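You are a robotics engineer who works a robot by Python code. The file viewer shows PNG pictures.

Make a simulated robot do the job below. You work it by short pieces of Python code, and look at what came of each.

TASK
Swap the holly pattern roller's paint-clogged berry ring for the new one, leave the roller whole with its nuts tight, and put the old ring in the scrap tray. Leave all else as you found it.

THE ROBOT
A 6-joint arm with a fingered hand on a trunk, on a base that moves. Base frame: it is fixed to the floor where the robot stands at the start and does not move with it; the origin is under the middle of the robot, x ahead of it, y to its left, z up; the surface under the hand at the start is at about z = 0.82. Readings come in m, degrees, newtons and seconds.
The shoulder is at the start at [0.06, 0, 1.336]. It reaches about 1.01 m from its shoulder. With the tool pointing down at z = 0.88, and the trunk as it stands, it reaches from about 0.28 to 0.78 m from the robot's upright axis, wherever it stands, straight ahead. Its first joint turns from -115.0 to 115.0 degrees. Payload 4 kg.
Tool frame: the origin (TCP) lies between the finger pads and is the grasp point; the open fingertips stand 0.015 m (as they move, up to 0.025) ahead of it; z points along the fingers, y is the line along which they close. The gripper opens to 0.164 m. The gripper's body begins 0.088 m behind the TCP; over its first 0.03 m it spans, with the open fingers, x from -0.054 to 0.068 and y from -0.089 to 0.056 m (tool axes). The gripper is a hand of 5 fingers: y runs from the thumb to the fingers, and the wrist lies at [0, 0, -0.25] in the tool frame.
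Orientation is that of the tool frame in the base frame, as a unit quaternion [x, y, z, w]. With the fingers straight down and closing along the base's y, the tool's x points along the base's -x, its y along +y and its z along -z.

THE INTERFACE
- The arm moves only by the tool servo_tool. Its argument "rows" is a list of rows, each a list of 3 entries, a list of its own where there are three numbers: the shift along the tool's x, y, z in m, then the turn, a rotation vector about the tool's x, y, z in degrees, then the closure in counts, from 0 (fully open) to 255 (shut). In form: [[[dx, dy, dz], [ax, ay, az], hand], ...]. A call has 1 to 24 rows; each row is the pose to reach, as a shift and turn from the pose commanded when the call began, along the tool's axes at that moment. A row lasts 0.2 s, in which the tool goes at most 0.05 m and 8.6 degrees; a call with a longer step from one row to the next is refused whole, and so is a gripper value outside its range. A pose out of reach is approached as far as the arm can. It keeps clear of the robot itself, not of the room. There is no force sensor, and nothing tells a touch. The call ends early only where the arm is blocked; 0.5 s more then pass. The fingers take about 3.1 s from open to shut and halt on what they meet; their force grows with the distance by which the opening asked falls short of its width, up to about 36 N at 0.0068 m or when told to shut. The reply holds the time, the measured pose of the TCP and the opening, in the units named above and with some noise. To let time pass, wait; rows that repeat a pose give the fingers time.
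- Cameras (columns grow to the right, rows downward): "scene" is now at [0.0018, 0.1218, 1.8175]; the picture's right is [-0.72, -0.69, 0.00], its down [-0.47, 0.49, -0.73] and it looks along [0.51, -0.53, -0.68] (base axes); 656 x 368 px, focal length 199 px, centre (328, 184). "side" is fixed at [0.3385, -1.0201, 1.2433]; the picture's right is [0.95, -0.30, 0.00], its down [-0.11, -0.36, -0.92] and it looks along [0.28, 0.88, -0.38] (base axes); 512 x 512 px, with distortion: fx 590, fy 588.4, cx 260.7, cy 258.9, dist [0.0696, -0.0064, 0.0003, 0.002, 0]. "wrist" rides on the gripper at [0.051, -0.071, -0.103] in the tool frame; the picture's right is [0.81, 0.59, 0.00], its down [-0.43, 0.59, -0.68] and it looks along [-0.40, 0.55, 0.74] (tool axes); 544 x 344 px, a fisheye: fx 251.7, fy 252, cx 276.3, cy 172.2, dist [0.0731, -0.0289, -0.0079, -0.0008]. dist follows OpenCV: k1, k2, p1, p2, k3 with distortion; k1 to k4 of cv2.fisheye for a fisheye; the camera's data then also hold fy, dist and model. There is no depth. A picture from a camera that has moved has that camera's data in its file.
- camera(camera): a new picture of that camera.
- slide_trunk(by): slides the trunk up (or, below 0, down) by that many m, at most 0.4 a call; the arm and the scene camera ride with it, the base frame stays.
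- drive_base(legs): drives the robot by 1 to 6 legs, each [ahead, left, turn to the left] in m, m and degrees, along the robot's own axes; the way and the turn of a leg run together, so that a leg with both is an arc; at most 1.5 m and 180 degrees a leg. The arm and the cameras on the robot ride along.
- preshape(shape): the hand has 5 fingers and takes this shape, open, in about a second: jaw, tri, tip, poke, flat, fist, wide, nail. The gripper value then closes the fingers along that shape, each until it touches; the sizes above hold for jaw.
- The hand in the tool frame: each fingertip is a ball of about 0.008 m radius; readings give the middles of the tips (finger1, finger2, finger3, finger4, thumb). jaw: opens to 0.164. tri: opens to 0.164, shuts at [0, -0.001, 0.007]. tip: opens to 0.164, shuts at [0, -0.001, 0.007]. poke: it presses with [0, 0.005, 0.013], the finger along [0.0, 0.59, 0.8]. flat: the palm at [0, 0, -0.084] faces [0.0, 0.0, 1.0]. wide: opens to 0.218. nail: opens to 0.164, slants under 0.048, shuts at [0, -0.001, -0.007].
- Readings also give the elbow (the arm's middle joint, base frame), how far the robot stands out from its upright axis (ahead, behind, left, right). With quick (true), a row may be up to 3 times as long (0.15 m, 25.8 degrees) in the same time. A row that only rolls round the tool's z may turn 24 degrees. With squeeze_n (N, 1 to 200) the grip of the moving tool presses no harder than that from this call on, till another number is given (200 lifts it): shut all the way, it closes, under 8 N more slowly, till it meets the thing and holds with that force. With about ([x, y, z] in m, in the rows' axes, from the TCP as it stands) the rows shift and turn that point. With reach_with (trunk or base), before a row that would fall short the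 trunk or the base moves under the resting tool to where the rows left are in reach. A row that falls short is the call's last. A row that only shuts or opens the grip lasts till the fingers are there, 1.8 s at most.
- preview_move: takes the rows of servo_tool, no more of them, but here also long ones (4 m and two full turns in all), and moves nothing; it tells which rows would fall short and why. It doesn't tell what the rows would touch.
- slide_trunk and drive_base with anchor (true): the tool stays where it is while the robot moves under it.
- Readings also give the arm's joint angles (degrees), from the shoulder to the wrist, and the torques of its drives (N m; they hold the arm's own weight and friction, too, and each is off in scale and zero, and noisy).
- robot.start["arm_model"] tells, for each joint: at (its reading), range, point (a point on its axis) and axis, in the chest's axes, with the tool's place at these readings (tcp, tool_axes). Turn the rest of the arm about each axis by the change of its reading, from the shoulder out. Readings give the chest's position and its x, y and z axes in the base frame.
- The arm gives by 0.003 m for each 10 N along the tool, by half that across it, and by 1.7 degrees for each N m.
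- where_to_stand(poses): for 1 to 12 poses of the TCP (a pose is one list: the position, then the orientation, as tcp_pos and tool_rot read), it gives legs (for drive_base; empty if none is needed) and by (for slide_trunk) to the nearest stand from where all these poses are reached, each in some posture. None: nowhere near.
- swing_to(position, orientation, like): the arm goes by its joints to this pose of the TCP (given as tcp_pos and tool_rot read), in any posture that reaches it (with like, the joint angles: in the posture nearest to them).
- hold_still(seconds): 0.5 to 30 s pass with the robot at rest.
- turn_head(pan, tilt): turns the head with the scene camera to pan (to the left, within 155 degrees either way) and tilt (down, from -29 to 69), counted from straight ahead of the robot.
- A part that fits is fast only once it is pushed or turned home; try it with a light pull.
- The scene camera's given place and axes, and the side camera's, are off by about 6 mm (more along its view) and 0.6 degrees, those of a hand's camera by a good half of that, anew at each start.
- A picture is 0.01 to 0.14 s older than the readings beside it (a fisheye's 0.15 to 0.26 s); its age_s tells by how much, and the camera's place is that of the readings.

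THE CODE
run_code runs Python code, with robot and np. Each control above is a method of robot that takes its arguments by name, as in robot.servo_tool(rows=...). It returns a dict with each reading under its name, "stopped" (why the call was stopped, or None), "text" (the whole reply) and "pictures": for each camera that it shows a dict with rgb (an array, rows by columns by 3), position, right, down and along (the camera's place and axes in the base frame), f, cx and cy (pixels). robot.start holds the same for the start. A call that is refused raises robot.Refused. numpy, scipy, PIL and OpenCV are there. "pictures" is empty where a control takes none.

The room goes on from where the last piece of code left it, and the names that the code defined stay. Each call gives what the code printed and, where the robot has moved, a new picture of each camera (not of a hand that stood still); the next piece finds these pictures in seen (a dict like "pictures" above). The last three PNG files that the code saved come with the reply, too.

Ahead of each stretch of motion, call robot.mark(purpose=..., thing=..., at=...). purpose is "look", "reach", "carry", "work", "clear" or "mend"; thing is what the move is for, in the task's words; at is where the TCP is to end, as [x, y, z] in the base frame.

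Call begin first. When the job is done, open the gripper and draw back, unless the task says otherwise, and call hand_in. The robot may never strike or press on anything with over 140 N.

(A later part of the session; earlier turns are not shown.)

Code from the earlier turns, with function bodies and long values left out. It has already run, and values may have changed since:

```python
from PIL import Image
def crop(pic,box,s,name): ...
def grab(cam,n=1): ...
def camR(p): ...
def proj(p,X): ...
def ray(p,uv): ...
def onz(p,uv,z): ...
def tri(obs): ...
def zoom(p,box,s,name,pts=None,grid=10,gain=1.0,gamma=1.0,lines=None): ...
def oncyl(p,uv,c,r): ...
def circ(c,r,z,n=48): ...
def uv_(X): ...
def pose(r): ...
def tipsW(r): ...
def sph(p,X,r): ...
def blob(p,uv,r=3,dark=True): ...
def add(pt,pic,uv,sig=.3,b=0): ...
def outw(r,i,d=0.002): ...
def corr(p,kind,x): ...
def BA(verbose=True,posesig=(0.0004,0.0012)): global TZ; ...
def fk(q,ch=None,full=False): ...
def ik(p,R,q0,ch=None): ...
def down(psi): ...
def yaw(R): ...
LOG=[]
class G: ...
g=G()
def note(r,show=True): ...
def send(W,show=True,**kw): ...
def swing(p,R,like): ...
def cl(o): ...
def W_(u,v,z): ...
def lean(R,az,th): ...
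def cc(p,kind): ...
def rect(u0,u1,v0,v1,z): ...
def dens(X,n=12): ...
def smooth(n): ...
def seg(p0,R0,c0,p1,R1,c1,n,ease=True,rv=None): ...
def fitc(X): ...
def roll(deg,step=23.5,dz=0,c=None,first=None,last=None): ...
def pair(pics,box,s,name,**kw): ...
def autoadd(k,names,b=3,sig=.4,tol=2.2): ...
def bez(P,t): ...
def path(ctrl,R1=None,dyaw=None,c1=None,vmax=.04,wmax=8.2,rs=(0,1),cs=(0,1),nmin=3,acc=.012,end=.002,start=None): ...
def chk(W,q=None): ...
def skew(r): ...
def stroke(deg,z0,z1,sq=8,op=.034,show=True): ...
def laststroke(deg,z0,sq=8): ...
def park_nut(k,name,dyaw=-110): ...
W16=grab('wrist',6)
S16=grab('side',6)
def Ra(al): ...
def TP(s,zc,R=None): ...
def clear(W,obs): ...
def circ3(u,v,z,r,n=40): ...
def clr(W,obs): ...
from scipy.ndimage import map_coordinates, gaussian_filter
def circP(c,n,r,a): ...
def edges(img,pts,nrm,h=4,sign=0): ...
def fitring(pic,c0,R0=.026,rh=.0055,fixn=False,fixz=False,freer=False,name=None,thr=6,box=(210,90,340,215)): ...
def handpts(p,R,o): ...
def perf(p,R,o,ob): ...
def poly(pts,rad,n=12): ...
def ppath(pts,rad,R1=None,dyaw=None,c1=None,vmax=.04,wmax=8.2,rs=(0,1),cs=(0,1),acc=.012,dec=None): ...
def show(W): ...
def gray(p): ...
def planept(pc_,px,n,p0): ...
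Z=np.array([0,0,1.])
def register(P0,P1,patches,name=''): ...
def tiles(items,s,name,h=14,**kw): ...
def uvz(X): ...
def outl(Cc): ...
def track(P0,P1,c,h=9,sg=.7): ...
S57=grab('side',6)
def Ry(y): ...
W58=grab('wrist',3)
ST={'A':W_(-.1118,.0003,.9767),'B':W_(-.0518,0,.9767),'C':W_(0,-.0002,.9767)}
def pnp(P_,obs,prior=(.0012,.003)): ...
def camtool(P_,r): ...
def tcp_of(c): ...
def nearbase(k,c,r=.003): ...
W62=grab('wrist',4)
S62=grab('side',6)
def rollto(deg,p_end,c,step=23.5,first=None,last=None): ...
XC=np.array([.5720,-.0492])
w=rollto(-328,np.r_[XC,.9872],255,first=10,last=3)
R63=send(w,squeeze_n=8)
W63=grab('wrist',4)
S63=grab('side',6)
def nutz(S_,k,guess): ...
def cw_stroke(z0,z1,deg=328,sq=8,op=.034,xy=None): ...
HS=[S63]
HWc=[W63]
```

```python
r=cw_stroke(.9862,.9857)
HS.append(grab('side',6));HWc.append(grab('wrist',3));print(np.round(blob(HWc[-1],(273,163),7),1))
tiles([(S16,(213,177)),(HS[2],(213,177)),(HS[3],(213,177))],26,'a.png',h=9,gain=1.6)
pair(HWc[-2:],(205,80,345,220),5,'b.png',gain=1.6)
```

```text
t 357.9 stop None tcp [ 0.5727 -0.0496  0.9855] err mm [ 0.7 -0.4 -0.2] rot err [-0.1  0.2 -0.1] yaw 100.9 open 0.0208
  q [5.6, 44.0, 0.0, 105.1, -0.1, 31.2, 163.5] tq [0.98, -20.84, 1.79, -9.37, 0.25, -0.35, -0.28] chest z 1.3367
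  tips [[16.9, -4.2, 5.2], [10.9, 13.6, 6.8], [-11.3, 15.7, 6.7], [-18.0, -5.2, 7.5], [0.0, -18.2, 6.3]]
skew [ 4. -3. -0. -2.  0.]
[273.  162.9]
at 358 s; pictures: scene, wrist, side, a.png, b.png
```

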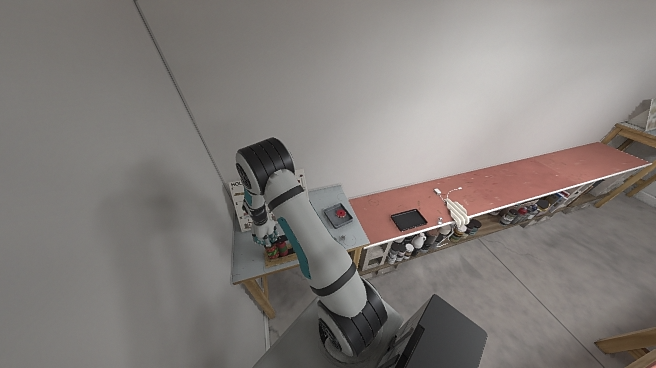

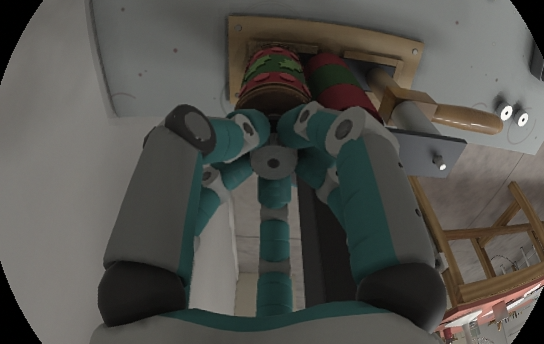

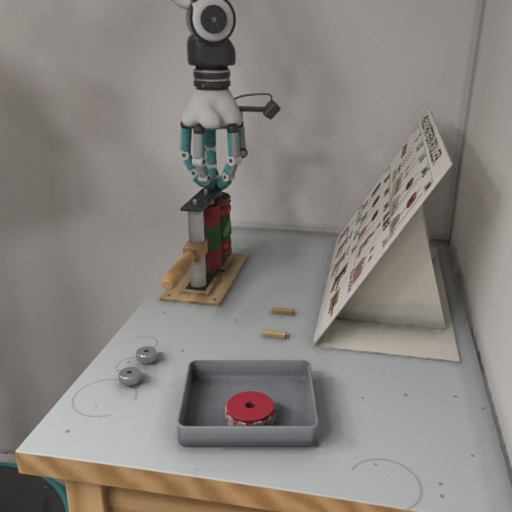

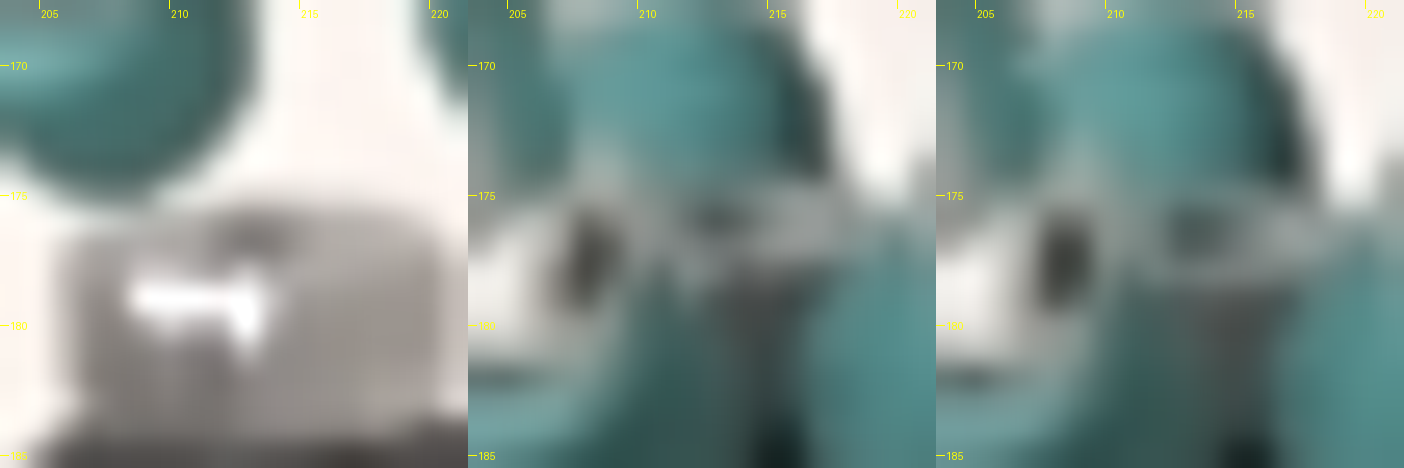

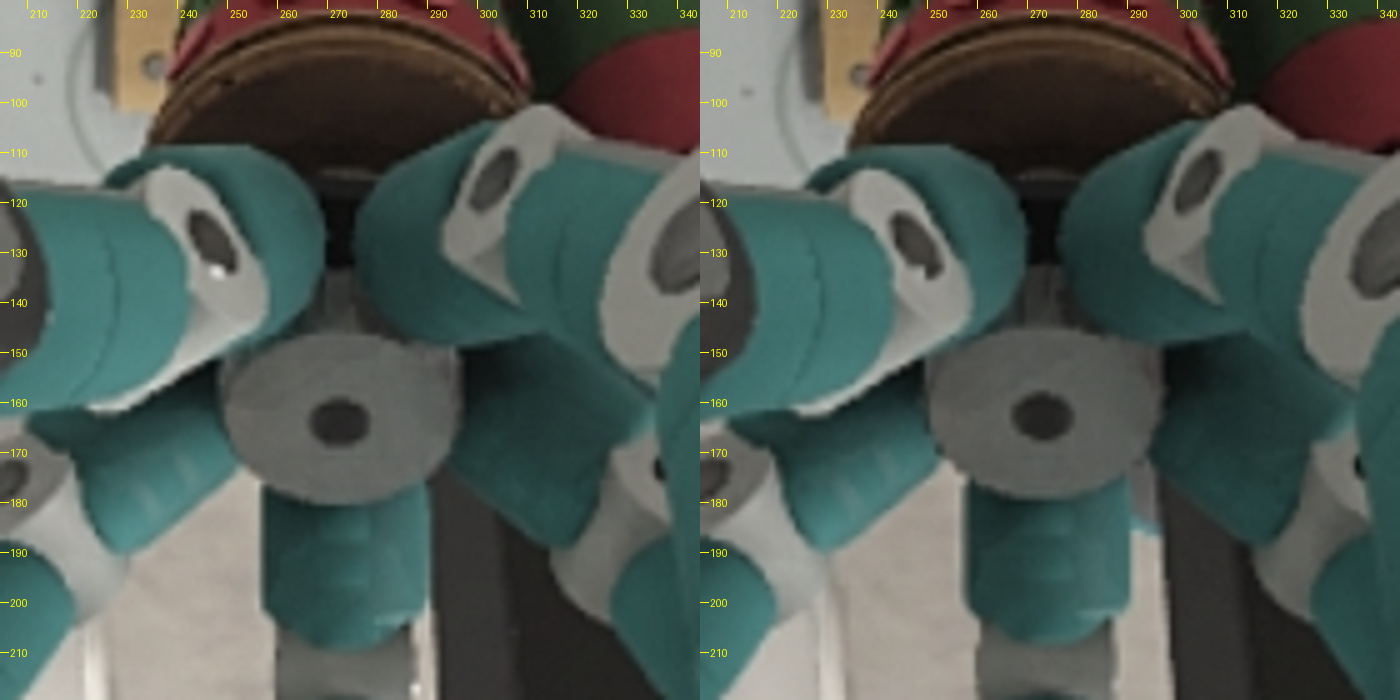

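```python
def tq(r): return r['joint torques'][6]
def lag(r): return round((yaw(pose(r)[1])-yaw(g.R)+180)%360-180,1)
send([(g.p,g.R,cl(.034))]+rollto(328,np.r_[XC,.9857],cl(.034)),show=False)
r=send([(g.p,g.R,255)]+rollto(-70,g.p,255,last=3),squeeze_n=26,show=False);tot=70
TW=[grab('wrist',6)];print(tot,tq(r),lag(r),skew(r),r['opening'])
for i in range(8):
    r=send(rollto(-24,g.p,255,step=12),squeeze_n=26,show=False);tot+=24;TW.append(grab('wrist',6))
    print(tot,tq(r),lag(r),skew(r),r['opening'],r['stopped'])
    if abs(tq(r)+.33)>.17 or abs(skew(r).mean())>3.5 or r['stopped']: break
note(r)
pair(TW[-3:],(225,100,325,200),5,'a.png',gain=1.8)
zoom(grab('side',4),(150,130,270,310),5,'b.png')
```

```text
70 -0.37 -0.3 [ -5. -10.  -6.  -2.   3.] 0.0207
94 -0.38 -0.1 [ 1. -1.  3.  4.  3.] 0.0206 None
118 -0.38 0.3 [-0. -2. -1.  1.  1.] 0.0206 None
142 -0.38 -0.2 [-0. -2.  0. -1. -1.] 0.0203 None
166 -0.23 0.0 [-0. -2.  0. -1. -1.] 0.0203 None
190 -0.13 0.1 [ -6.  -1.  -9. -10.  -1.] 0.0204 None
t 369.3 stop None tcp [ 0.5733 -0.0492  0.9853] err mm [ 1.3  0.  -0.4] rot err [0.1 0.1 0.1] yaw -120.9 open 0.0204
  q [5.7, 43.8, 0.0, 105.4, 0.3, 30.8, 25.0] tq [1.54, -23.93, 2.05, -9.33, 0.3, 0.17, -0.13] chest z 1.3364
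  tips [[14.7, -6.4, 5.6], [11.3, 15.2, 6.2], [-8.8, 17.4, 5.8], [-17.4, -2.4, 5.0], [-0.2, -14.6, 5.1]]
at 369 s; pictures: scene, wrist, side, a.png, b.png
```

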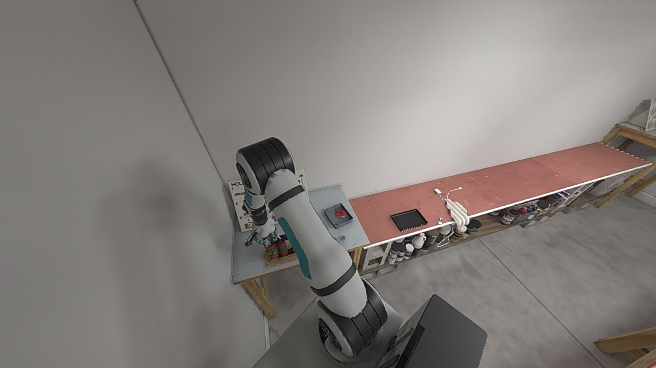

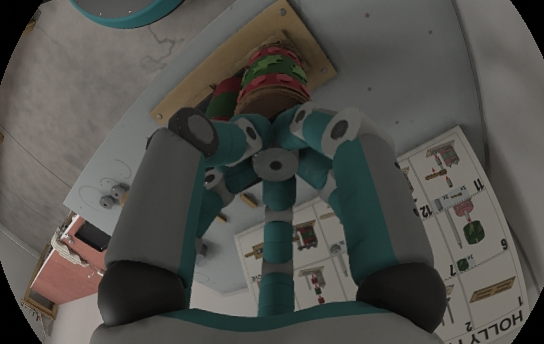

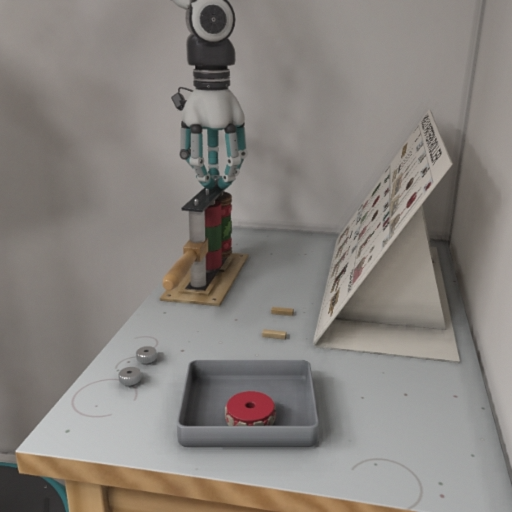

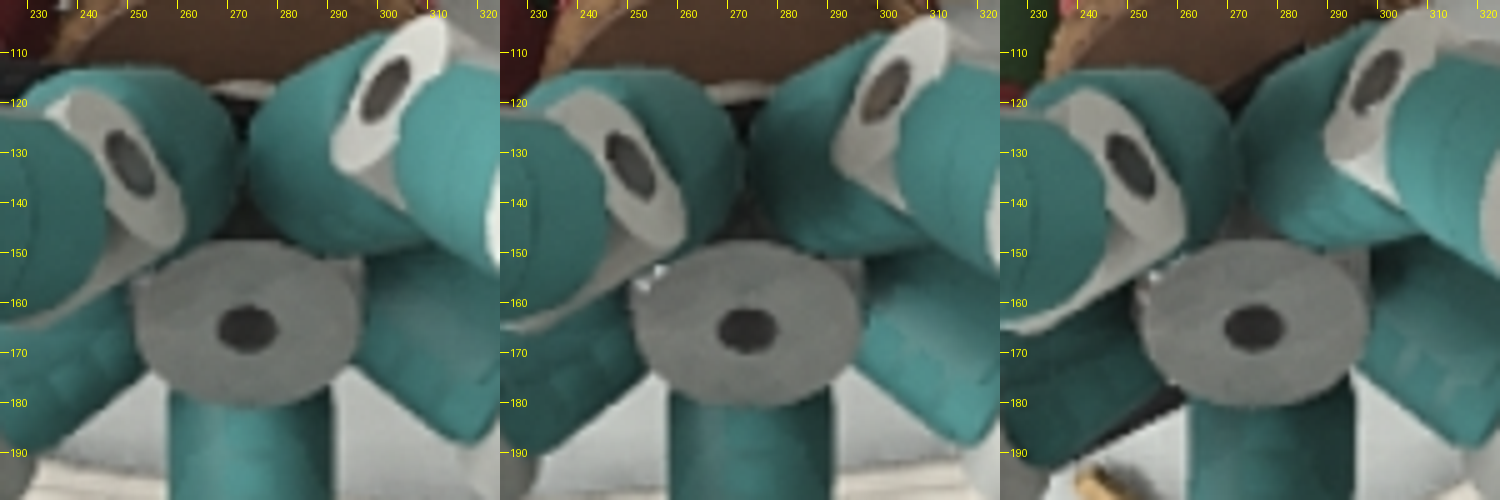

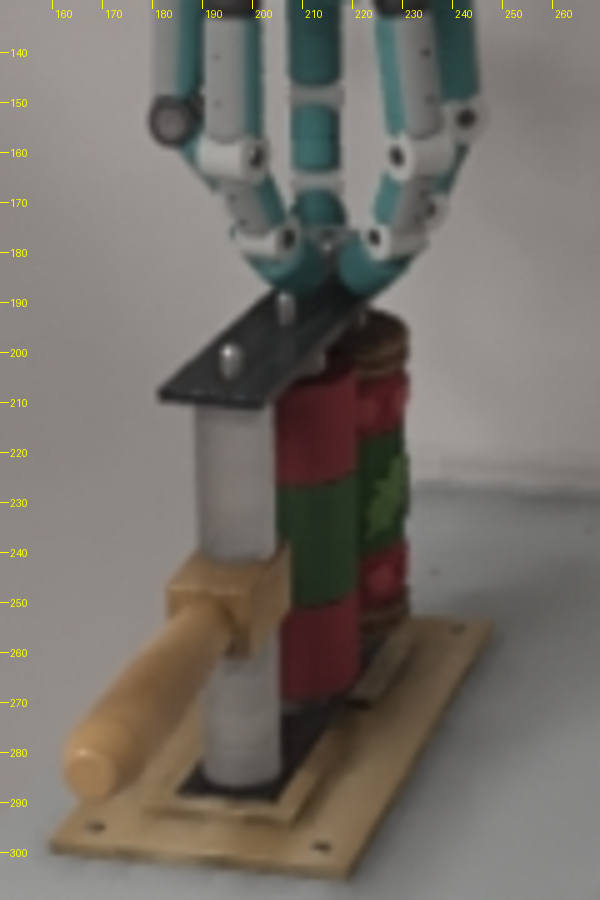

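```python
def studA(S_): return np.round(track(S57,S_,(194.3,201.5),h=4)[0]-[194.3,201.5],1)
print(studA(grab('side',3)))
for i in range(2):
    r=send(rollto(-10,g.p,255,step=5),squeeze_n=26,show=False);tot+=10;TW.append(grab('wrist',6));S_=grab('side',3)
    print(tot,tq(r),lag(r),skew(r),r['opening'],r['stopped'],studA(S_))
    if abs(tq(r)+.35)>.45 or abs(skew(r).mean())>10 or r['stopped'] or abs(studA(S_)[0])>2.5: break
note(r)
pair(TW[-3:],(225,100,325,200),5,'a.png',gain=1.8)
zoom(S_,(150,130,270,310),5,'b.png')
```

```text
[1.3 0.8]
200 -0.19 0.3 [-6. -1. -4. -5. -0.] 0.0201 None [1.3 0.8]
210 -0.4 0.0 [-7.  7. -4.  2.  0.] 0.0198 None [1.  0.7]
t 371.2 stop None tcp [ 0.5733 -0.0501  0.9849] err mm [ 1.3 -0.9 -0.8] rot err [ 0.1 -0.2  0. ] yaw -141.0 open 0.0198
  q [5.7, 43.6, 0.0, 105.7, 0.2, 30.3, 45.2] tq [1.28, -22.48, 1.23, -9.53, 0.01, -0.06, -0.4] chest z 1.3364
  tips [[12.6, -5.8, 5.2], [8.1, 14.5, 5.6], [-8.6, 13.8, 5.0], [-14.1, -5.2, 4.1], [0.0, -13.9, 5.0]]
at 371 s; pictures: scene, wrist, side, a.png, b.png
```

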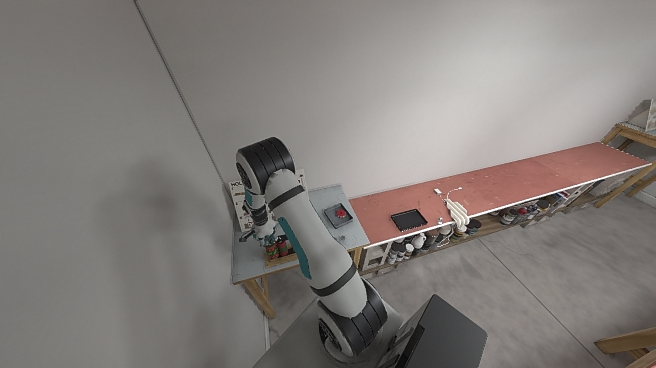

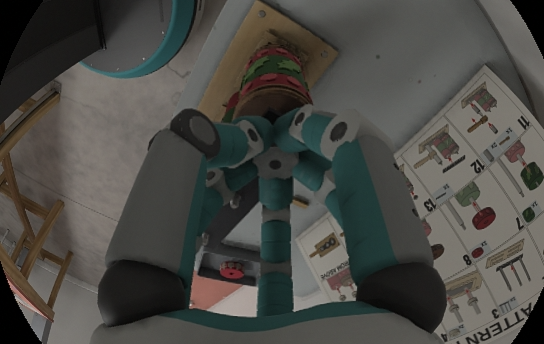

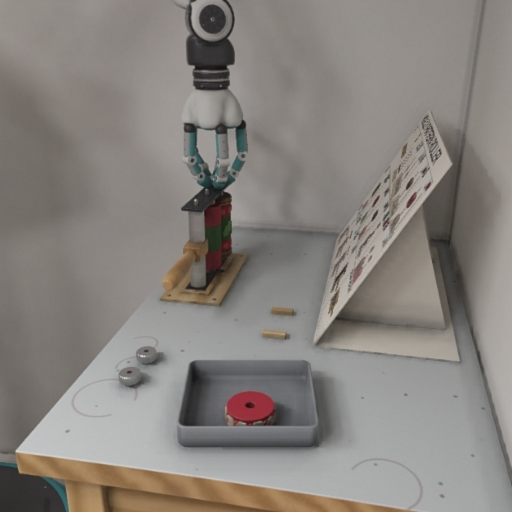

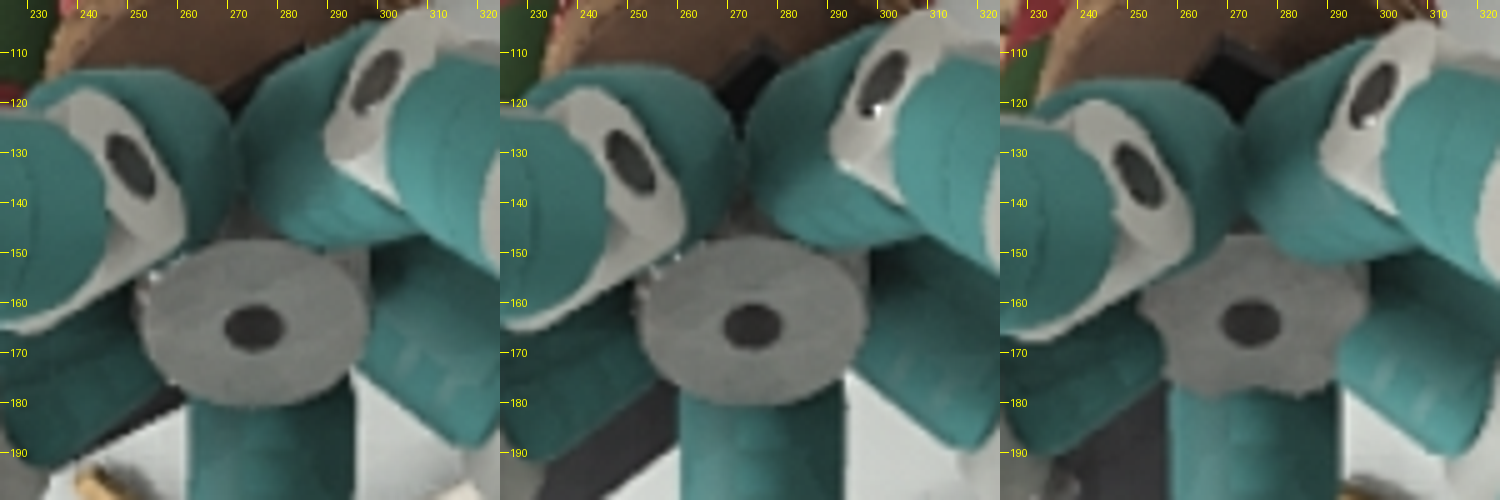

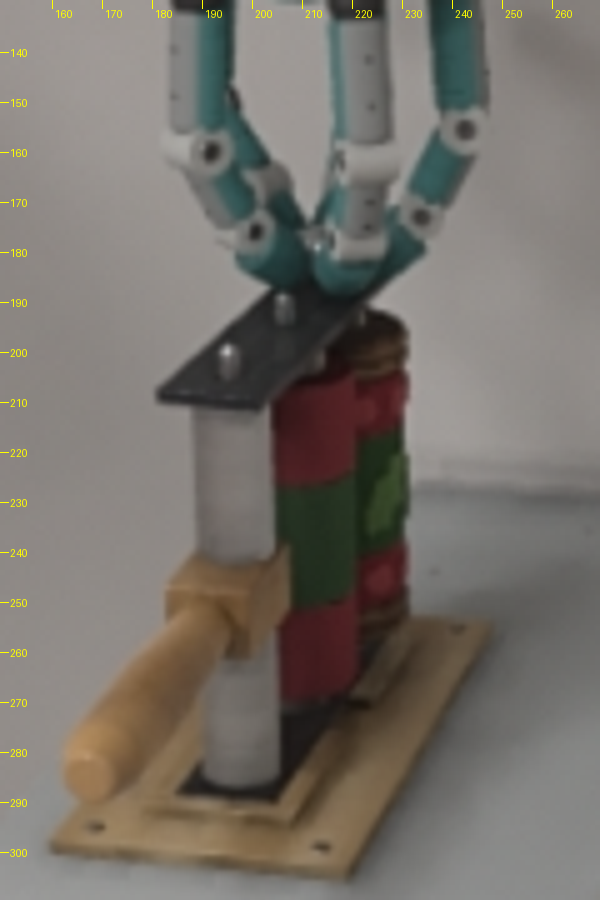

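```python
def topview(P_,n=97,half=.0145,guess=(273.5,164)):
    q=blob(P_,guess,7);c=cc(P_,'wrist');pt,Rt=tcp_of(c);X=onz(c,q,.9843)
    t=np.linspace(-half,half,n);xx,yy=np.meshgrid(t,t);ex=Rt.apply([1,0,0]);ey=Rt.apply([0,1,0])
    px=proj(c,X+np.outer(xx.ravel(),ex)+np.outer(yy.ravel(),ey))
    return map_coordinates(P_['avg'].mean(2),[px[:,1],px[:,0]],order=3).reshape(n,n),np.hypot(xx,yy)
def strip(pics,name,s=3):
    ims=[]
    for P_ in pics:
        a,rr=topview(P_);m=(rr>.0042)&(rr<.0105);b=(a/np.median(a[m])-1)*1500+128
        ims.append(np.clip(b,0,255).astype(np.uint8))
    rows=[np.hstack(ims[i:i+4]+[np.zeros_like(ims[0])]*(4-len(ims[i:i+4]))) for i in range(0,len(ims),4)]
    im=Image.fromarray(np.vstack(rows));im.resize((im.width*s,im.height*s),Image.BICUBIC).save(name)
TW[-1]=grab('wrist',20)
strip(TW,'a.png');print(len(TW))
for l in LOG[-10:]: print(l['time_s'],l['joint torques'],np.round(np.hypot(*np.array(l['fingertips'])[:,:2].T)*1000,1),np.round(np.array(l['fingertips'])[:,2]*1000,1),l['tcp_pos'])
zoom(TW[-1],(170,70,390,300),5,'b.png',gain=1.6)
```

```text
8
364.5 [0.7, -23.06, 1.52, -10.68, 0.35, -0.41, -0.37] [16.1 18.6 18.9 18.  16. ] [5.5 5.9 5.4 6.7 5.8] [0.5717, -0.05, 0.9836]
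365.4 [0.1, -22.96, 1.3, -10.33, 0.39, -0.27, -0.38] [15.5 17.9 19.4 18.7 16. ] [6.  6.3 6.  6.  5.8] [0.5721, -0.0499, 0.9838]
366.9 [0.75, -24.4, 2.27, -9.91, 0.19, -0.13, -0.38] [15.8 17.7 18.6 18.1 15. ] [5.3 4.9 6.2 5.5 6.2] [0.572, -0.0498, 0.9839]
367.8 [1.71, -23.53, 1.65, -10.14, 0.31, 0.02, -0.38] [15.8 17.7 18.9 17.7 14.6] [5.3 4.9 5.9 5.7 5.1] [0.5729, -0.0493, 0.9849]
368.5 [0.72, -23.85, 1.81, -10.17, 0.23, 0.07, -0.23] [15.8 17.7 18.9 17.7 14.6] [5.3 4.9 5.9 5.7 5.1] [0.5729, -0.0488, 0.9852]
369.3 [1.54, -23.93, 2.05, -9.33, 0.3, 0.17, -0.13] [16.  18.9 19.5 17.6 14.6] [5.6 6.2 5.8 5.  5.1] [0.5733, -0.0492, 0.9853]
369.3 [1.54, -23.93, 2.05, -9.33, 0.3, 0.17, -0.13] [16.  18.9 19.5 17.6 14.6] [5.6 6.2 5.8 5.  5.1] [0.5733, -0.0492, 0.9853]
370.2 [1.95, -22.89, 1.23, -8.68, 0.3, 0.08, -0.19] [16.  18.9 19.3 16.9 14.3] [5.6 6.2 5.5 4.6 5.2] [0.5738, -0.0497, 0.9846]
371.2 [1.28, -22.48, 1.23, -9.53, 0.01, -0.06, -0.4] [13.9 16.6 16.3 15.  13.9] [5.2 5.6 5.  4.1 5. ] [0.5733, -0.0501, 0.9849]
371.2 [1.28, -22.48, 1.23, -9.53, 0.01, -0.06, -0.4] [13.9 16.6 16.3 15.  13.9] [5.2 5.6 5.  4.1 5. ] [0.5733, -0.0501, 0.9849]
at 371 s; pictures: a.png, b.png
```

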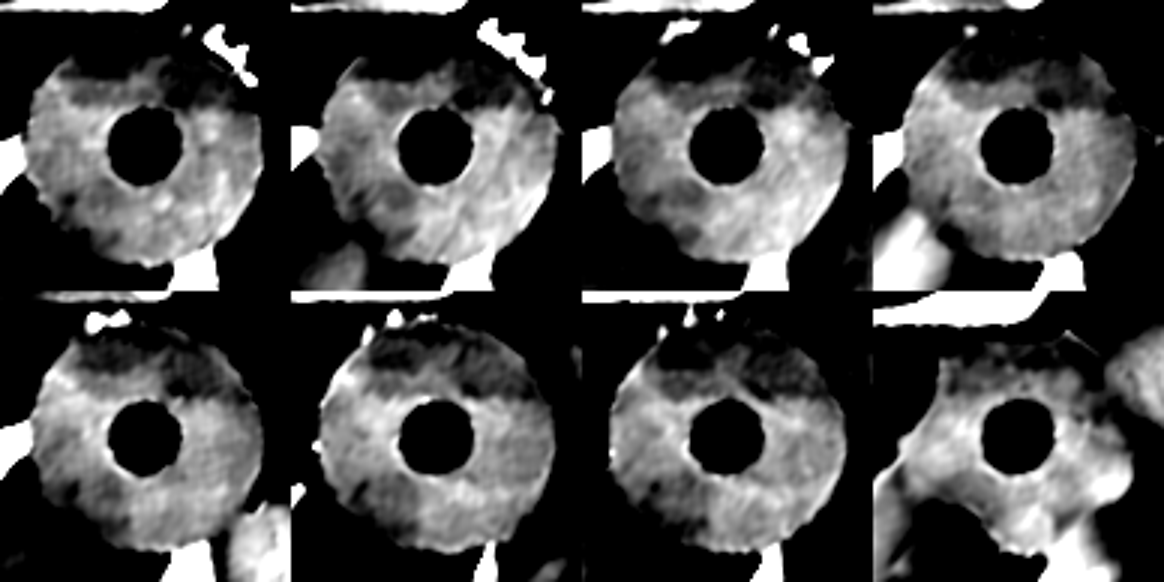

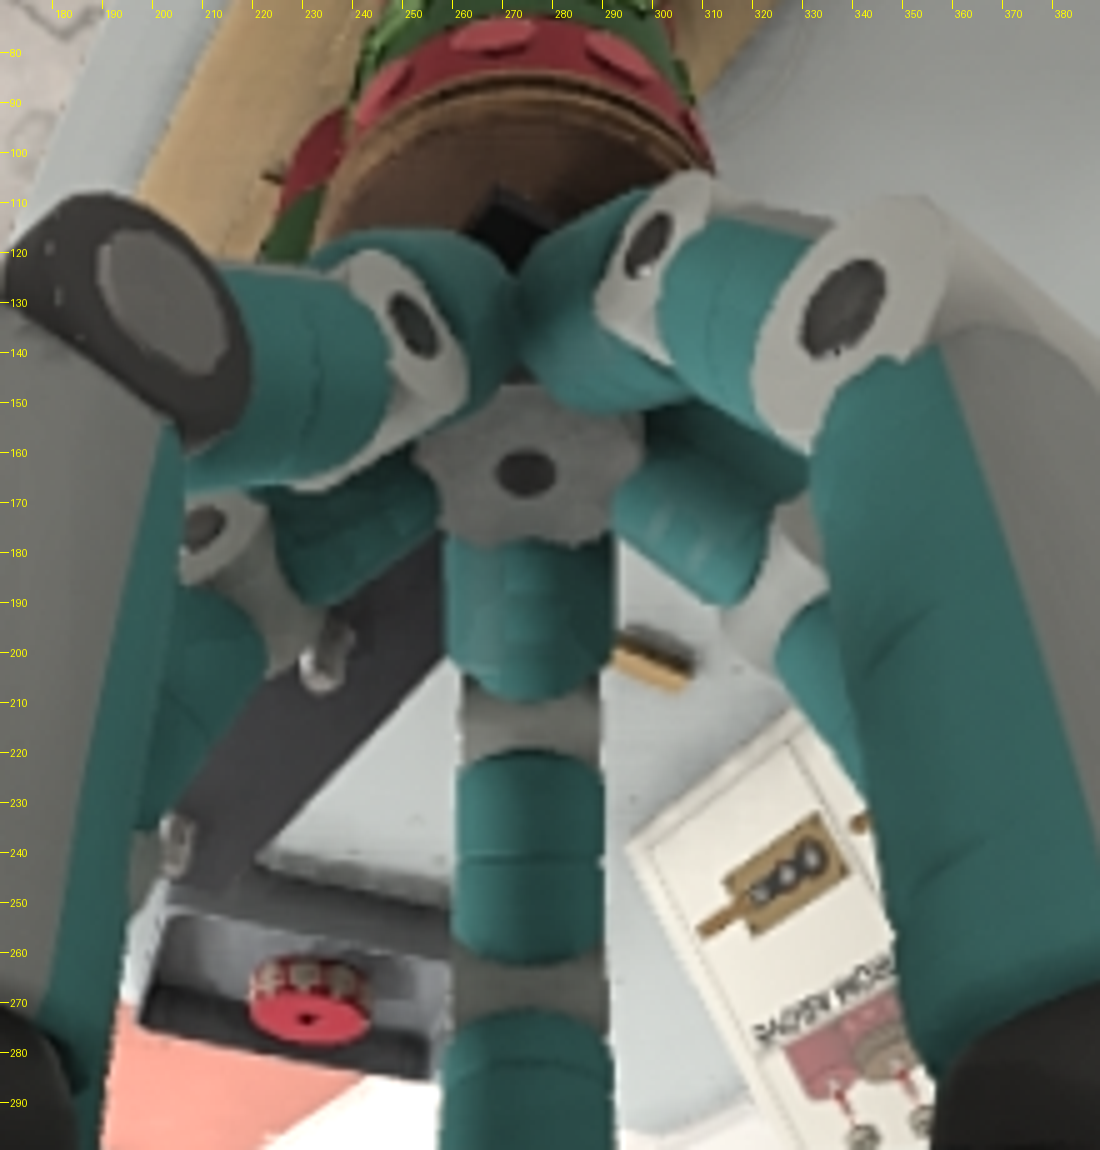

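```python
from scipy.ndimage import gaussian_filter1d
def polar(P_,rs=np.linspace(.0042,.0098,15),na=360,z=.9843,guess=(273.5,164),world=False):
    q=blob(P_,guess,7);c=cc(P_,'wrist');pt,Rt=tcp_of(c);X=onz(c,q,z)
    a=np.radians(np.arange(na)*360/na);ex=Rt.apply([1,0,0]);ey=-Rt.apply([0,1,0])   # CCW seen from above
    if world: ex,ey=np.array([1.,0,0]),np.array([0,1.,0])
    out=[]
    for r_ in rs:
        px=proj(c,X+r_*(np.outer(np.cos(a),ex)+np.outer(np.sin(a),ey)))
        out.append(map_coordinates(P_['avg'].mean(2),[px[:,1],px[:,0]],order=3))
    o=np.log(np.array(out));o=o-gaussian_filter1d(o,22,axis=1,mode='wrap');o=gaussian_filter1d(o,2.5,axis=1,mode='wrap')
    o=np.clip(o,-.04,.04);return (o-o.mean())/o.std()
def rotof(a,b):
    c=np.real(np.fft.ifft(np.fft.fft(b,axis=1)*np.conj(np.fft.fft(a,axis=1)),axis=1)).sum(0)/a.size
    i=c.argmax();cc_=c.copy();cc_[np.arange(i-25,i+26)%360]=-1
    return (i+180)%360-180,round(c[i],2),round(cc_.max(),2)
PL=[polar(p) for p in TW]
for i in range(len(PL)): print(i,rotof(PL[3],PL[i]),rotof(PL[max(i-1,0)],PL[i]))
im=np.vstack([np.vstack([p,np.full((2,360),3.)]) for p in PL]);Image.fromarray(np.clip(im*45+128,0,255).astype(np.uint8)).resize((1440,im.shape[0]*6),Image.BICUBIC).save('a.png')
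```

```text
0 (np.int64(0), np.float32(0.78), np.float32(0.28)) (np.int64(0), np.float32(1.0), np.float32(0.34))
1 (np.int64(0), np.float32(0.81), np.float32(0.32)) (np.int64(0), np.float32(0.73), np.float32(0.43))
2 (np.int64(0), np.float32(0.87), np.float32(0.24)) (np.int64(0), np.float32(0.83), np.float32(0.38))
3 (np.int64(0), np.float32(1.0), np.float32(0.2)) (np.int64(0), np.float32(0.87), np.float32(0.24))
4 (np.int64(0), np.float32(0.87), np.float32(0.2)) (np.int64(0), np.float32(0.87), np.float32(0.2))
5 (np.int64(1), np.float32(0.72), np.float32(0.23)) (np.int64(1), np.float32(0.73), np.float32(0.26))
6 (np.int64(1), np.float32(0.72), np.float32(0.22)) (np.int64(0), np.float32(0.87), np.float32(0.21))
7 (np.int64(-99), np.float32(0.23), np.float32(0.22)) (np.int64(-101), np.float32(0.24), np.float32(0.22))
at 371 s; pictures: a.png
```

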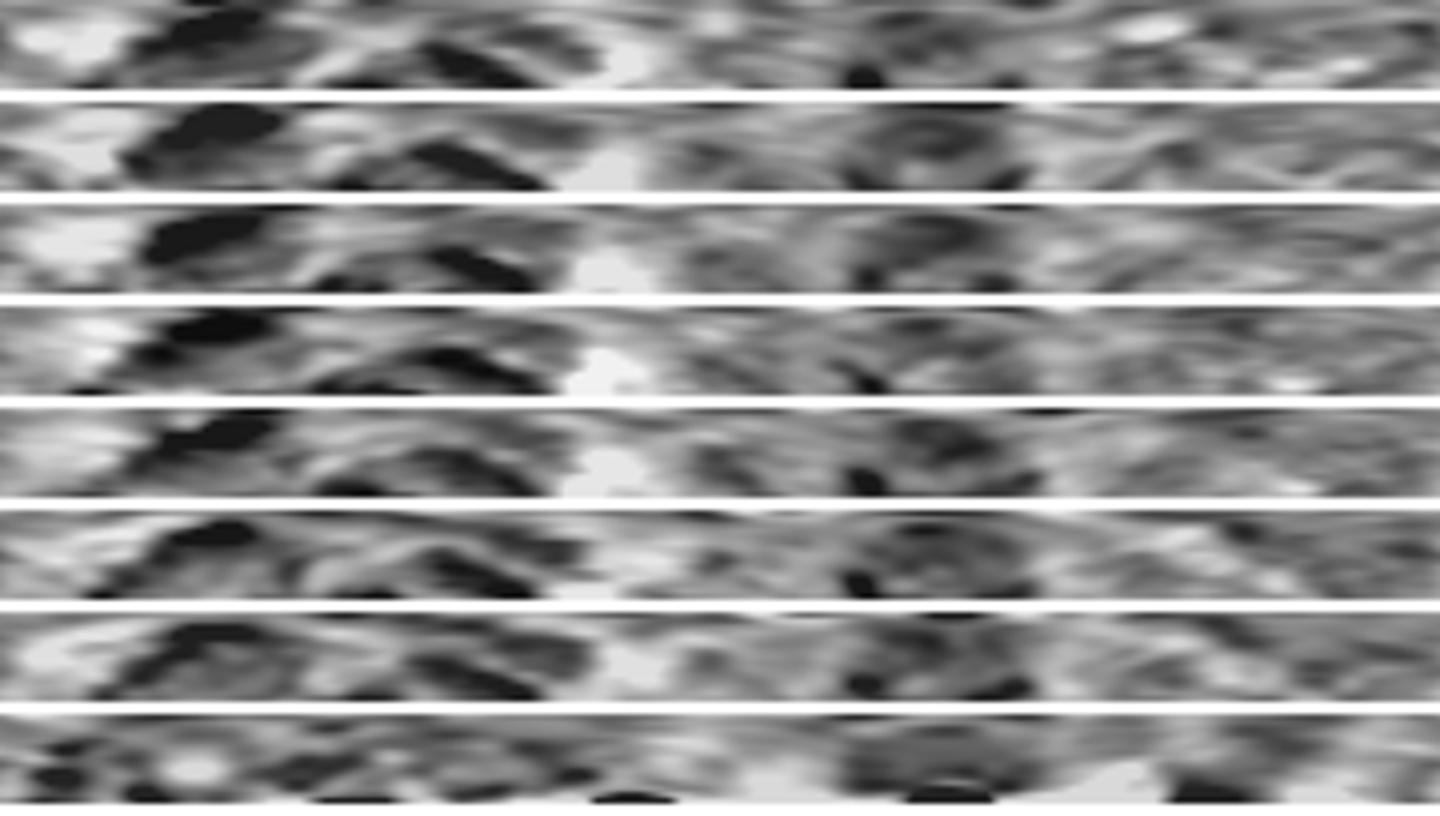

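```python
def unwrap(P_,guess=(273.5,164),z=.9843,rs=np.arange(.009,.0175,.0002),world=False,side=False):
    q=blob(P_,guess,7);c=cc(P_,'wrist');pt,Rt=tcp_of(c);X=onz(c,q,z)
    a=np.radians(np.arange(720)/2);ex=Rt.apply([1,0,0]);ey=-Rt.apply([0,1,0])
    if world: ex,ey=np.array([1.,0,0]),np.array([0,1.,0])
    out=[]
    for r_ in rs:
        px=proj(c,X+(np.outer(np.cos(a),ex)+np.outer(np.sin(a),ey))*(r_ if not side else .013)-(Z*(r_-.010)*1.5 if side else 0))
        out.append(np.stack([map_coordinates(P_['avg'][...,k],[px[:,1],px[:,0]],order=3) for k in range(3)],-1))
    return np.array(out)
ims=[unwrap(p) for p in TW]+[unwrap(W58,(271.4,161.4),z=.835),unwrap(W16,(274.5,131.5))]
im=np.vstack([np.vstack([p,np.full((2,720,3),255.)]) for p in ims]);Image.fromarray(np.clip(im*1.9,0,255).astype(np.uint8)).resize((1440,im.shape[0]*2),Image.BICUBIC).save('a.png')
zoom(W58,(240,125,305,185),14,'b.png',gain=1.8)
for l in LOG:
    if l['time_s'] in(15.9,17.9,19.8,43.8,77.8,78.9,82.0,132.9,134.0,137.0): print(l['time_s'],l['joint torques'],np.round(np.hypot(*np.array(l['fingertips'])[:,:2].T)*1000,1),np.round(np.array(l['fingertips'])[:,2]*1000,1),l['tcp_pos'])
```

```text
15.9 [1.0, -20.56, 1.64, -7.84, 0.01, 0.19, -0.39] [15.6 17.8 18.3 18.  15.4] [6.5 5.  5.3 6.8 6.8] [0.517, -0.1477, 0.9865]
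17.9 [2.53, -21.01, 1.66, -8.25, -0.38, 0.07, -0.42] [15.7 17.1 19.3 17.7 15.9] [6.  5.4 6.6 6.9 5.2] [0.5168, -0.1454, 0.9865]
19.8 [-0.18, -20.33, 2.32, -8.44, 0.51, 0.13, -0.27] [14.1 17.1 19.  17.7 15.9] [6.2 5.4 5.9 6.9 5.2] [0.5159, -0.1476, 0.988]
43.8 [1.05, -19.05, 1.76, -7.03, 0.16, 0.12, -0.44] [18.4 20.3 19.9 21.  19.1] [7.4 7.2 7.8 8.5 7.4] [0.5175, -0.147, 0.9908]
77.8 [1.45, -23.3, 1.41, -9.64, 0.21, -0.21, -0.38] [16.7 18.1 18.1 16.4 16.3] [5.9 6.  6.5 6.3 5.1] [0.5474, -0.0936, 0.9848]
78.9 [1.39, -23.07, 1.56, -9.14, 0.17, -0.09, -0.33] [17.  18.1 18.  16.4 16.3] [6.1 6.  6.8 6.3 5.1] [0.5465, -0.0938, 0.9855]
82.0 [0.51, -19.84, 1.54, -8.22, 0.21, 0.35, -0.27] [17.7 18.9 19.2 16.9 16.5] [7.7 8.4 6.5 6.9 5.7] [0.5462, -0.0937, 0.987]
132.9 [0.75, -21.12, 1.84, -8.13, 0.17, 0.28, -0.35] [16.2 18.2 19.  17.3 16.1] [6.1 6.4 6.3 5.7 4.8] [0.5727, -0.0487, 0.9848]
134.0 [1.82, -21.6, 1.47, -8.52, -0.04, 0.27, -0.32] [16.2 16.2 18.4 17.3 16.1] [6.1 6.  5.9 5.7 4.8] [0.5718, -0.0489, 0.9855]
137.0 [-0.43, -21.29, 1.96, -7.79, 0.37, 0.05, -0.32] [18.4 18.  18.3 17.5 18.5] [7.  7.2 7.3 6.6 6.2] [0.571, -0.0491, 0.9869]
at 371 s; pictures: a.png, b.png
```

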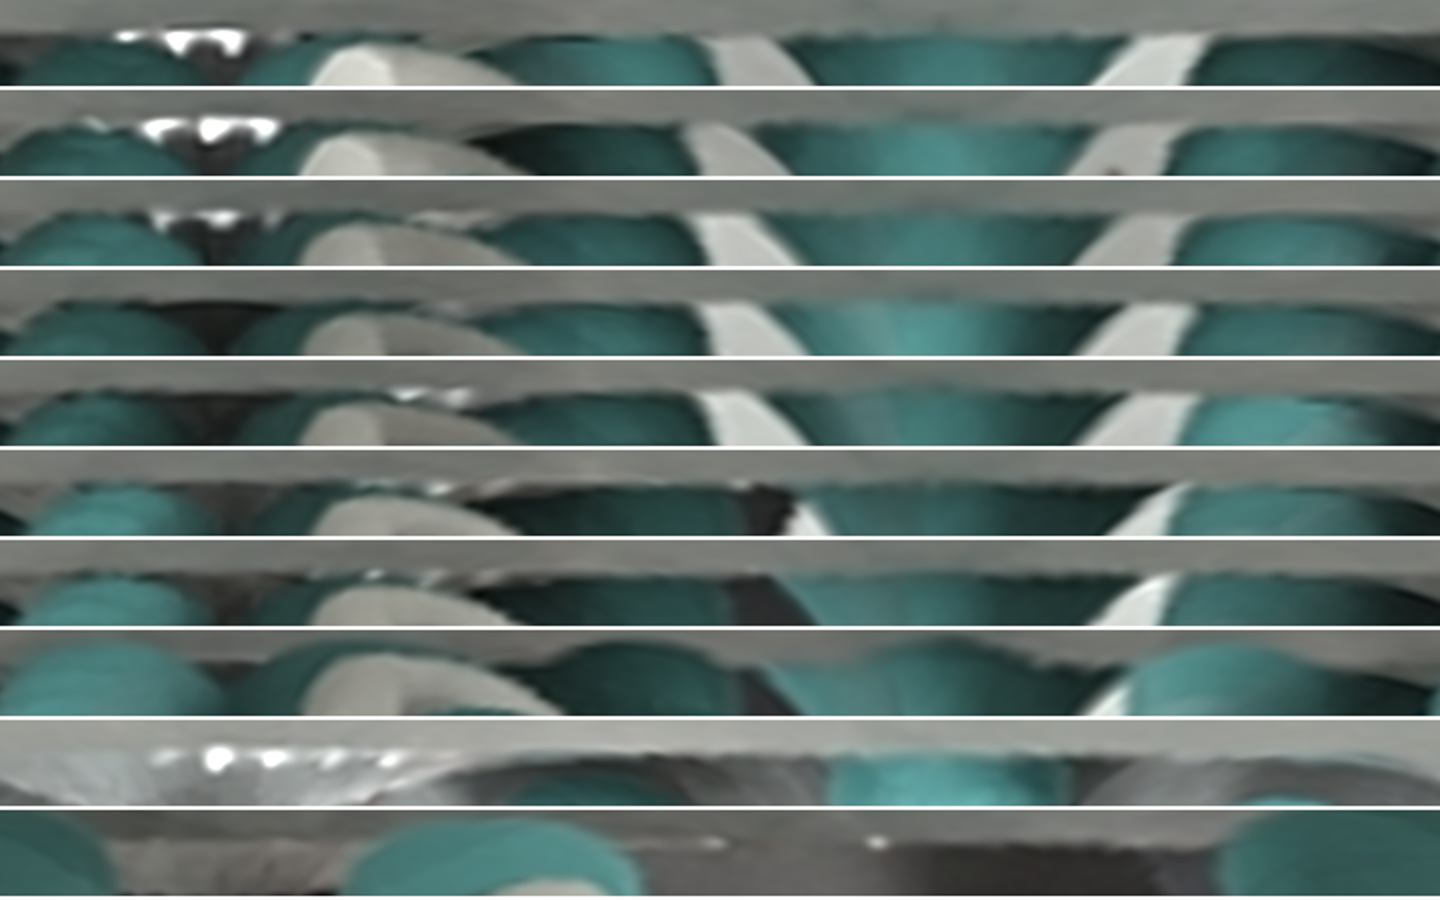

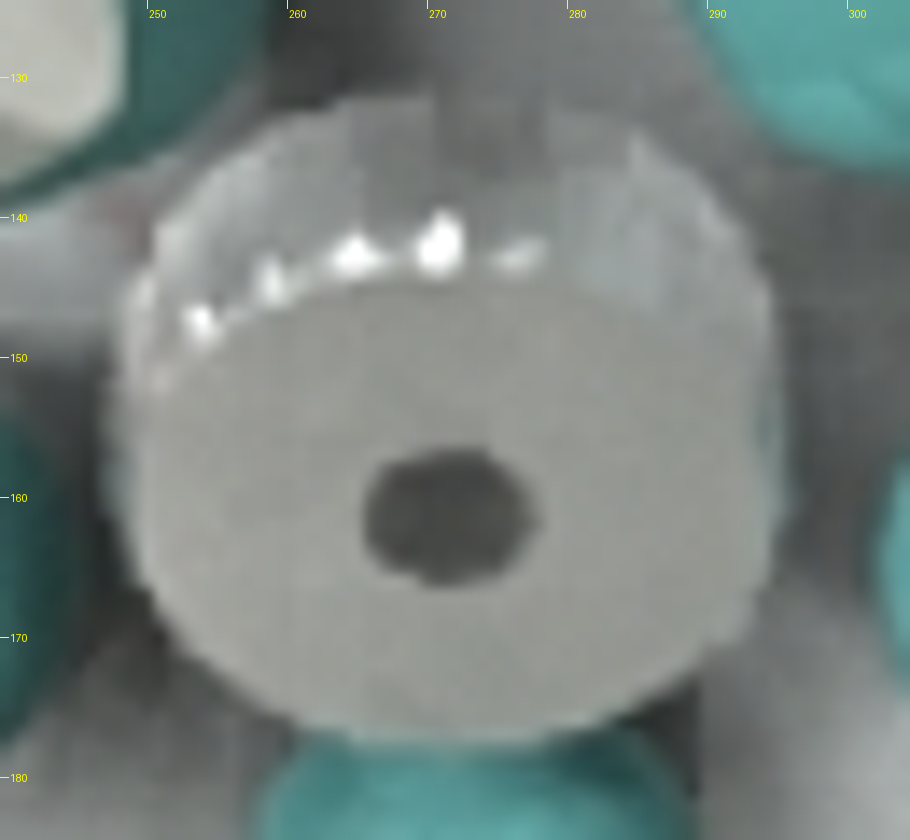

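```python
def radii(r): return np.round(np.hypot(*np.array(r['fingertips'])[:,:2].T)*1000,1)
r=send([(g.p,g.R,cl(.030))],squeeze_n=15);print(radii(r),skew(r))
TW.append(grab('wrist',10));S_=grab('side',6);print(studA(S_),blob(TW[-1],(273,163),7))
zoom(TW[-1],(225,105,325,205),9,'a.png',gain=1.8)
pair([S16,S_],(170,150,245,225),9,'b.png',gain=1.4)
```

```text
t 373.4 stop None tcp [ 0.572  -0.0486  0.9871] err mm [0.  0.6 1.4] rot err [ 0.  -0.4  0. ] yaw -141.0 open 0.0292
  q [5.5, 43.6, 0.0, 105.7, 0.1, 30.3, 45.4] tq [0.46, -20.01, 1.71, -8.07, 0.23, 0.1, -0.32] chest z 1.3361
  tips [[17.9, -7.0, 4.9], [11.6, 17.9, 4.3], [-10.4, 17.6, 4.5], [-19.2, -5.6, 5.5], [0.3, -19.9, 5.5]]
[19.2 21.3 20.4 20.  19.9] [-3.  3. -5. -2.  1.]
[-0.4  0.9] (np.float64(271.91016455224025), np.float64(158.51419949894927))
at 373 s; pictures: scene, wrist, side, a.png, b.png
```

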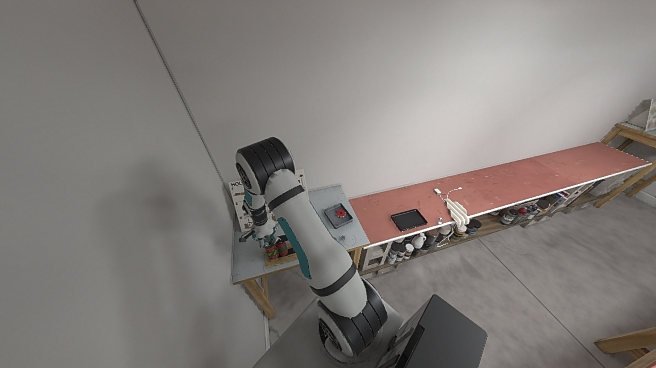

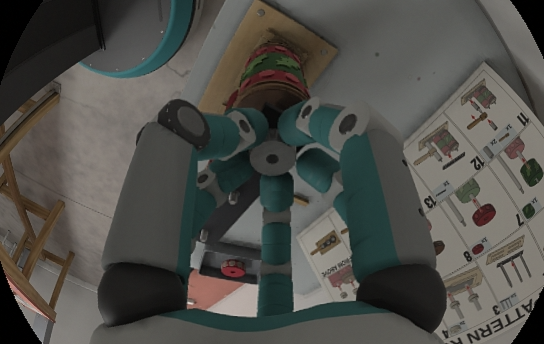

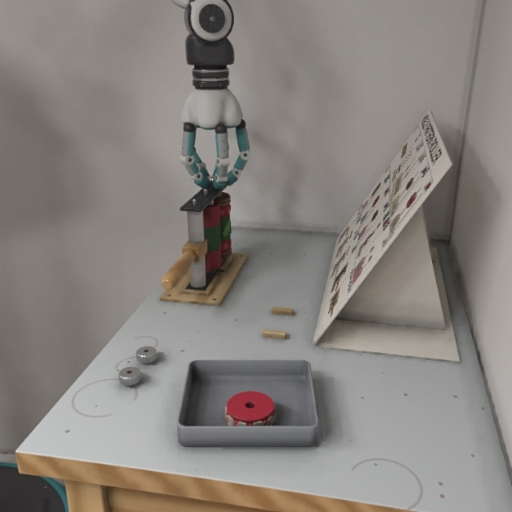

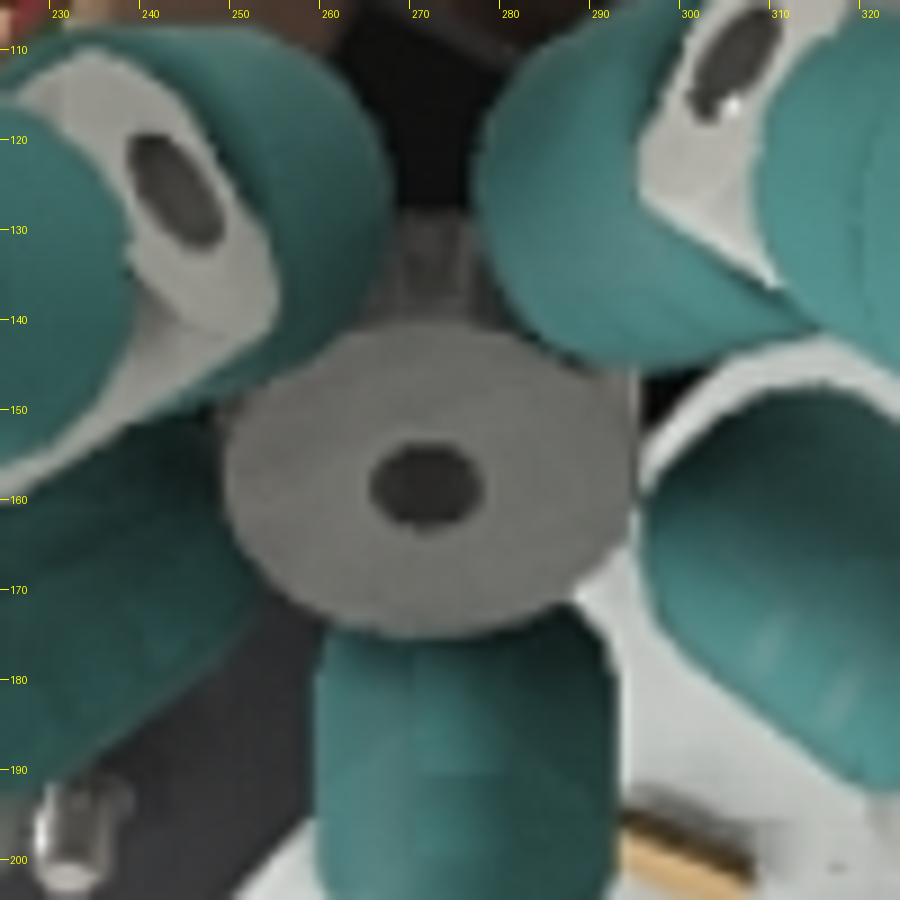

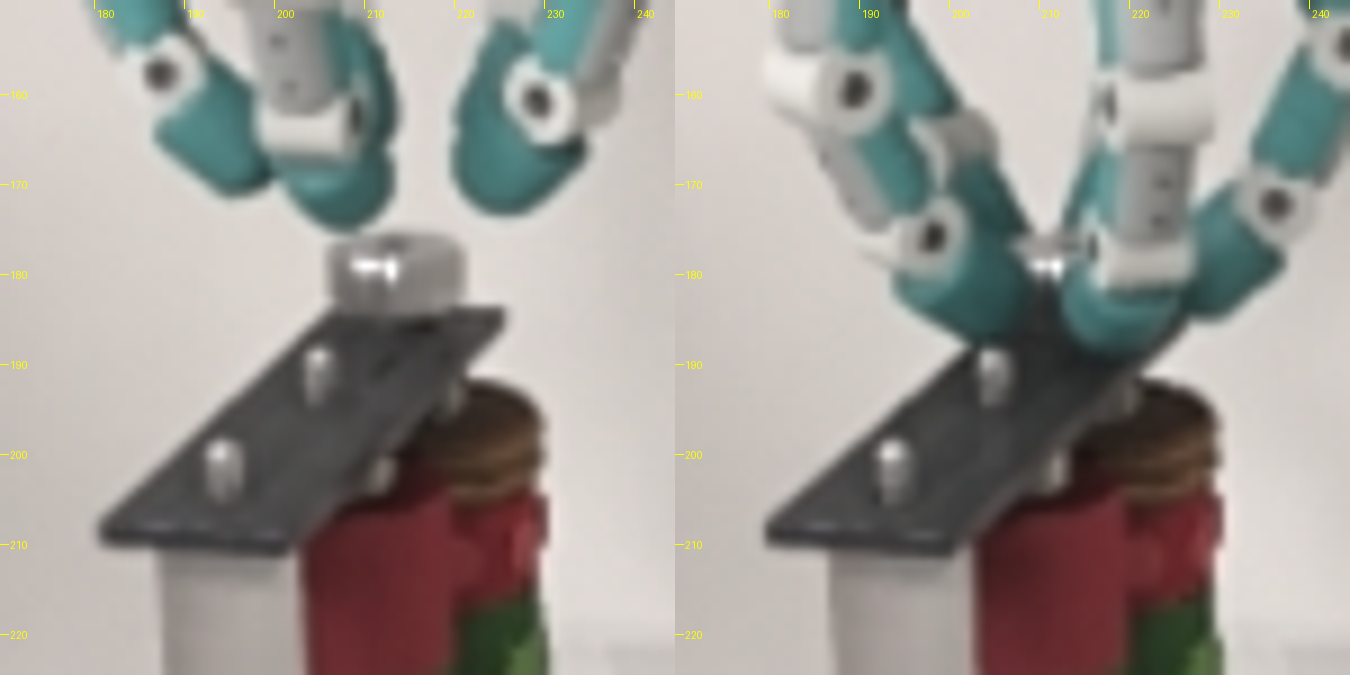

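```python
pz=np.r_[XC,.9862]
r=send([(pz,g.R,255),(pz,g.R,255)],squeeze_n=16,show=False);print(tq(r),radii(r),skew(r),r['tcp_pos'],r['joint torques'])
TV=[grab('wrist',16)]
for i in range(3):
    r=send(rollto(-6,g.p,255,step=6),squeeze_n=16,show=False);tot+=6;TV.append(grab('wrist',16));S_=grab('side',3)
    print(tot,tq(r),lag(r),radii(r),skew(r),r['opening'],r['tcp_pos'],r['joint torques'][1],studA(S_))
    if abs(skew(r).mean())>10 or r['stopped'] or abs(studA(S_)[0])>2.5: break
pair(TV,(245,120,305,190),6,'a.png',gain=2.4)
```

```text
-0.34 [20.  17.5 21.3 20.3 20.8] [ 1.  0.  1. -3. -0.] [0.5723, -0.0487, 0.9871] [0.66, -20.07, 1.86, -7.72, 0.23, 0.21, -0.34]
216 -0.25 0.1 [17.7 15.9 17.7 16.7 18.3] [ 1. -1. -5. -2.  1.] 0.0263 [0.5732, -0.0494, 0.9845] -23.56 [-0.4  0.8]
222 -0.05 0.5 [18.6 17.1 17.7 16.7 18.3] [-1. -3. -5. -2.  1.] 0.026 [0.573, -0.0485, 0.9865] -24.28 [-0.6  0.6]
228 -0.08 0.7 [18.  16.5 17.7 16.7 18.3] [-2. -1. -5. -2.  1.] 0.026 [0.5728, -0.0484, 0.9865] -24.62 [-0.8  0.7]
at 378 s; pictures: scene, wrist, side, a.png
```

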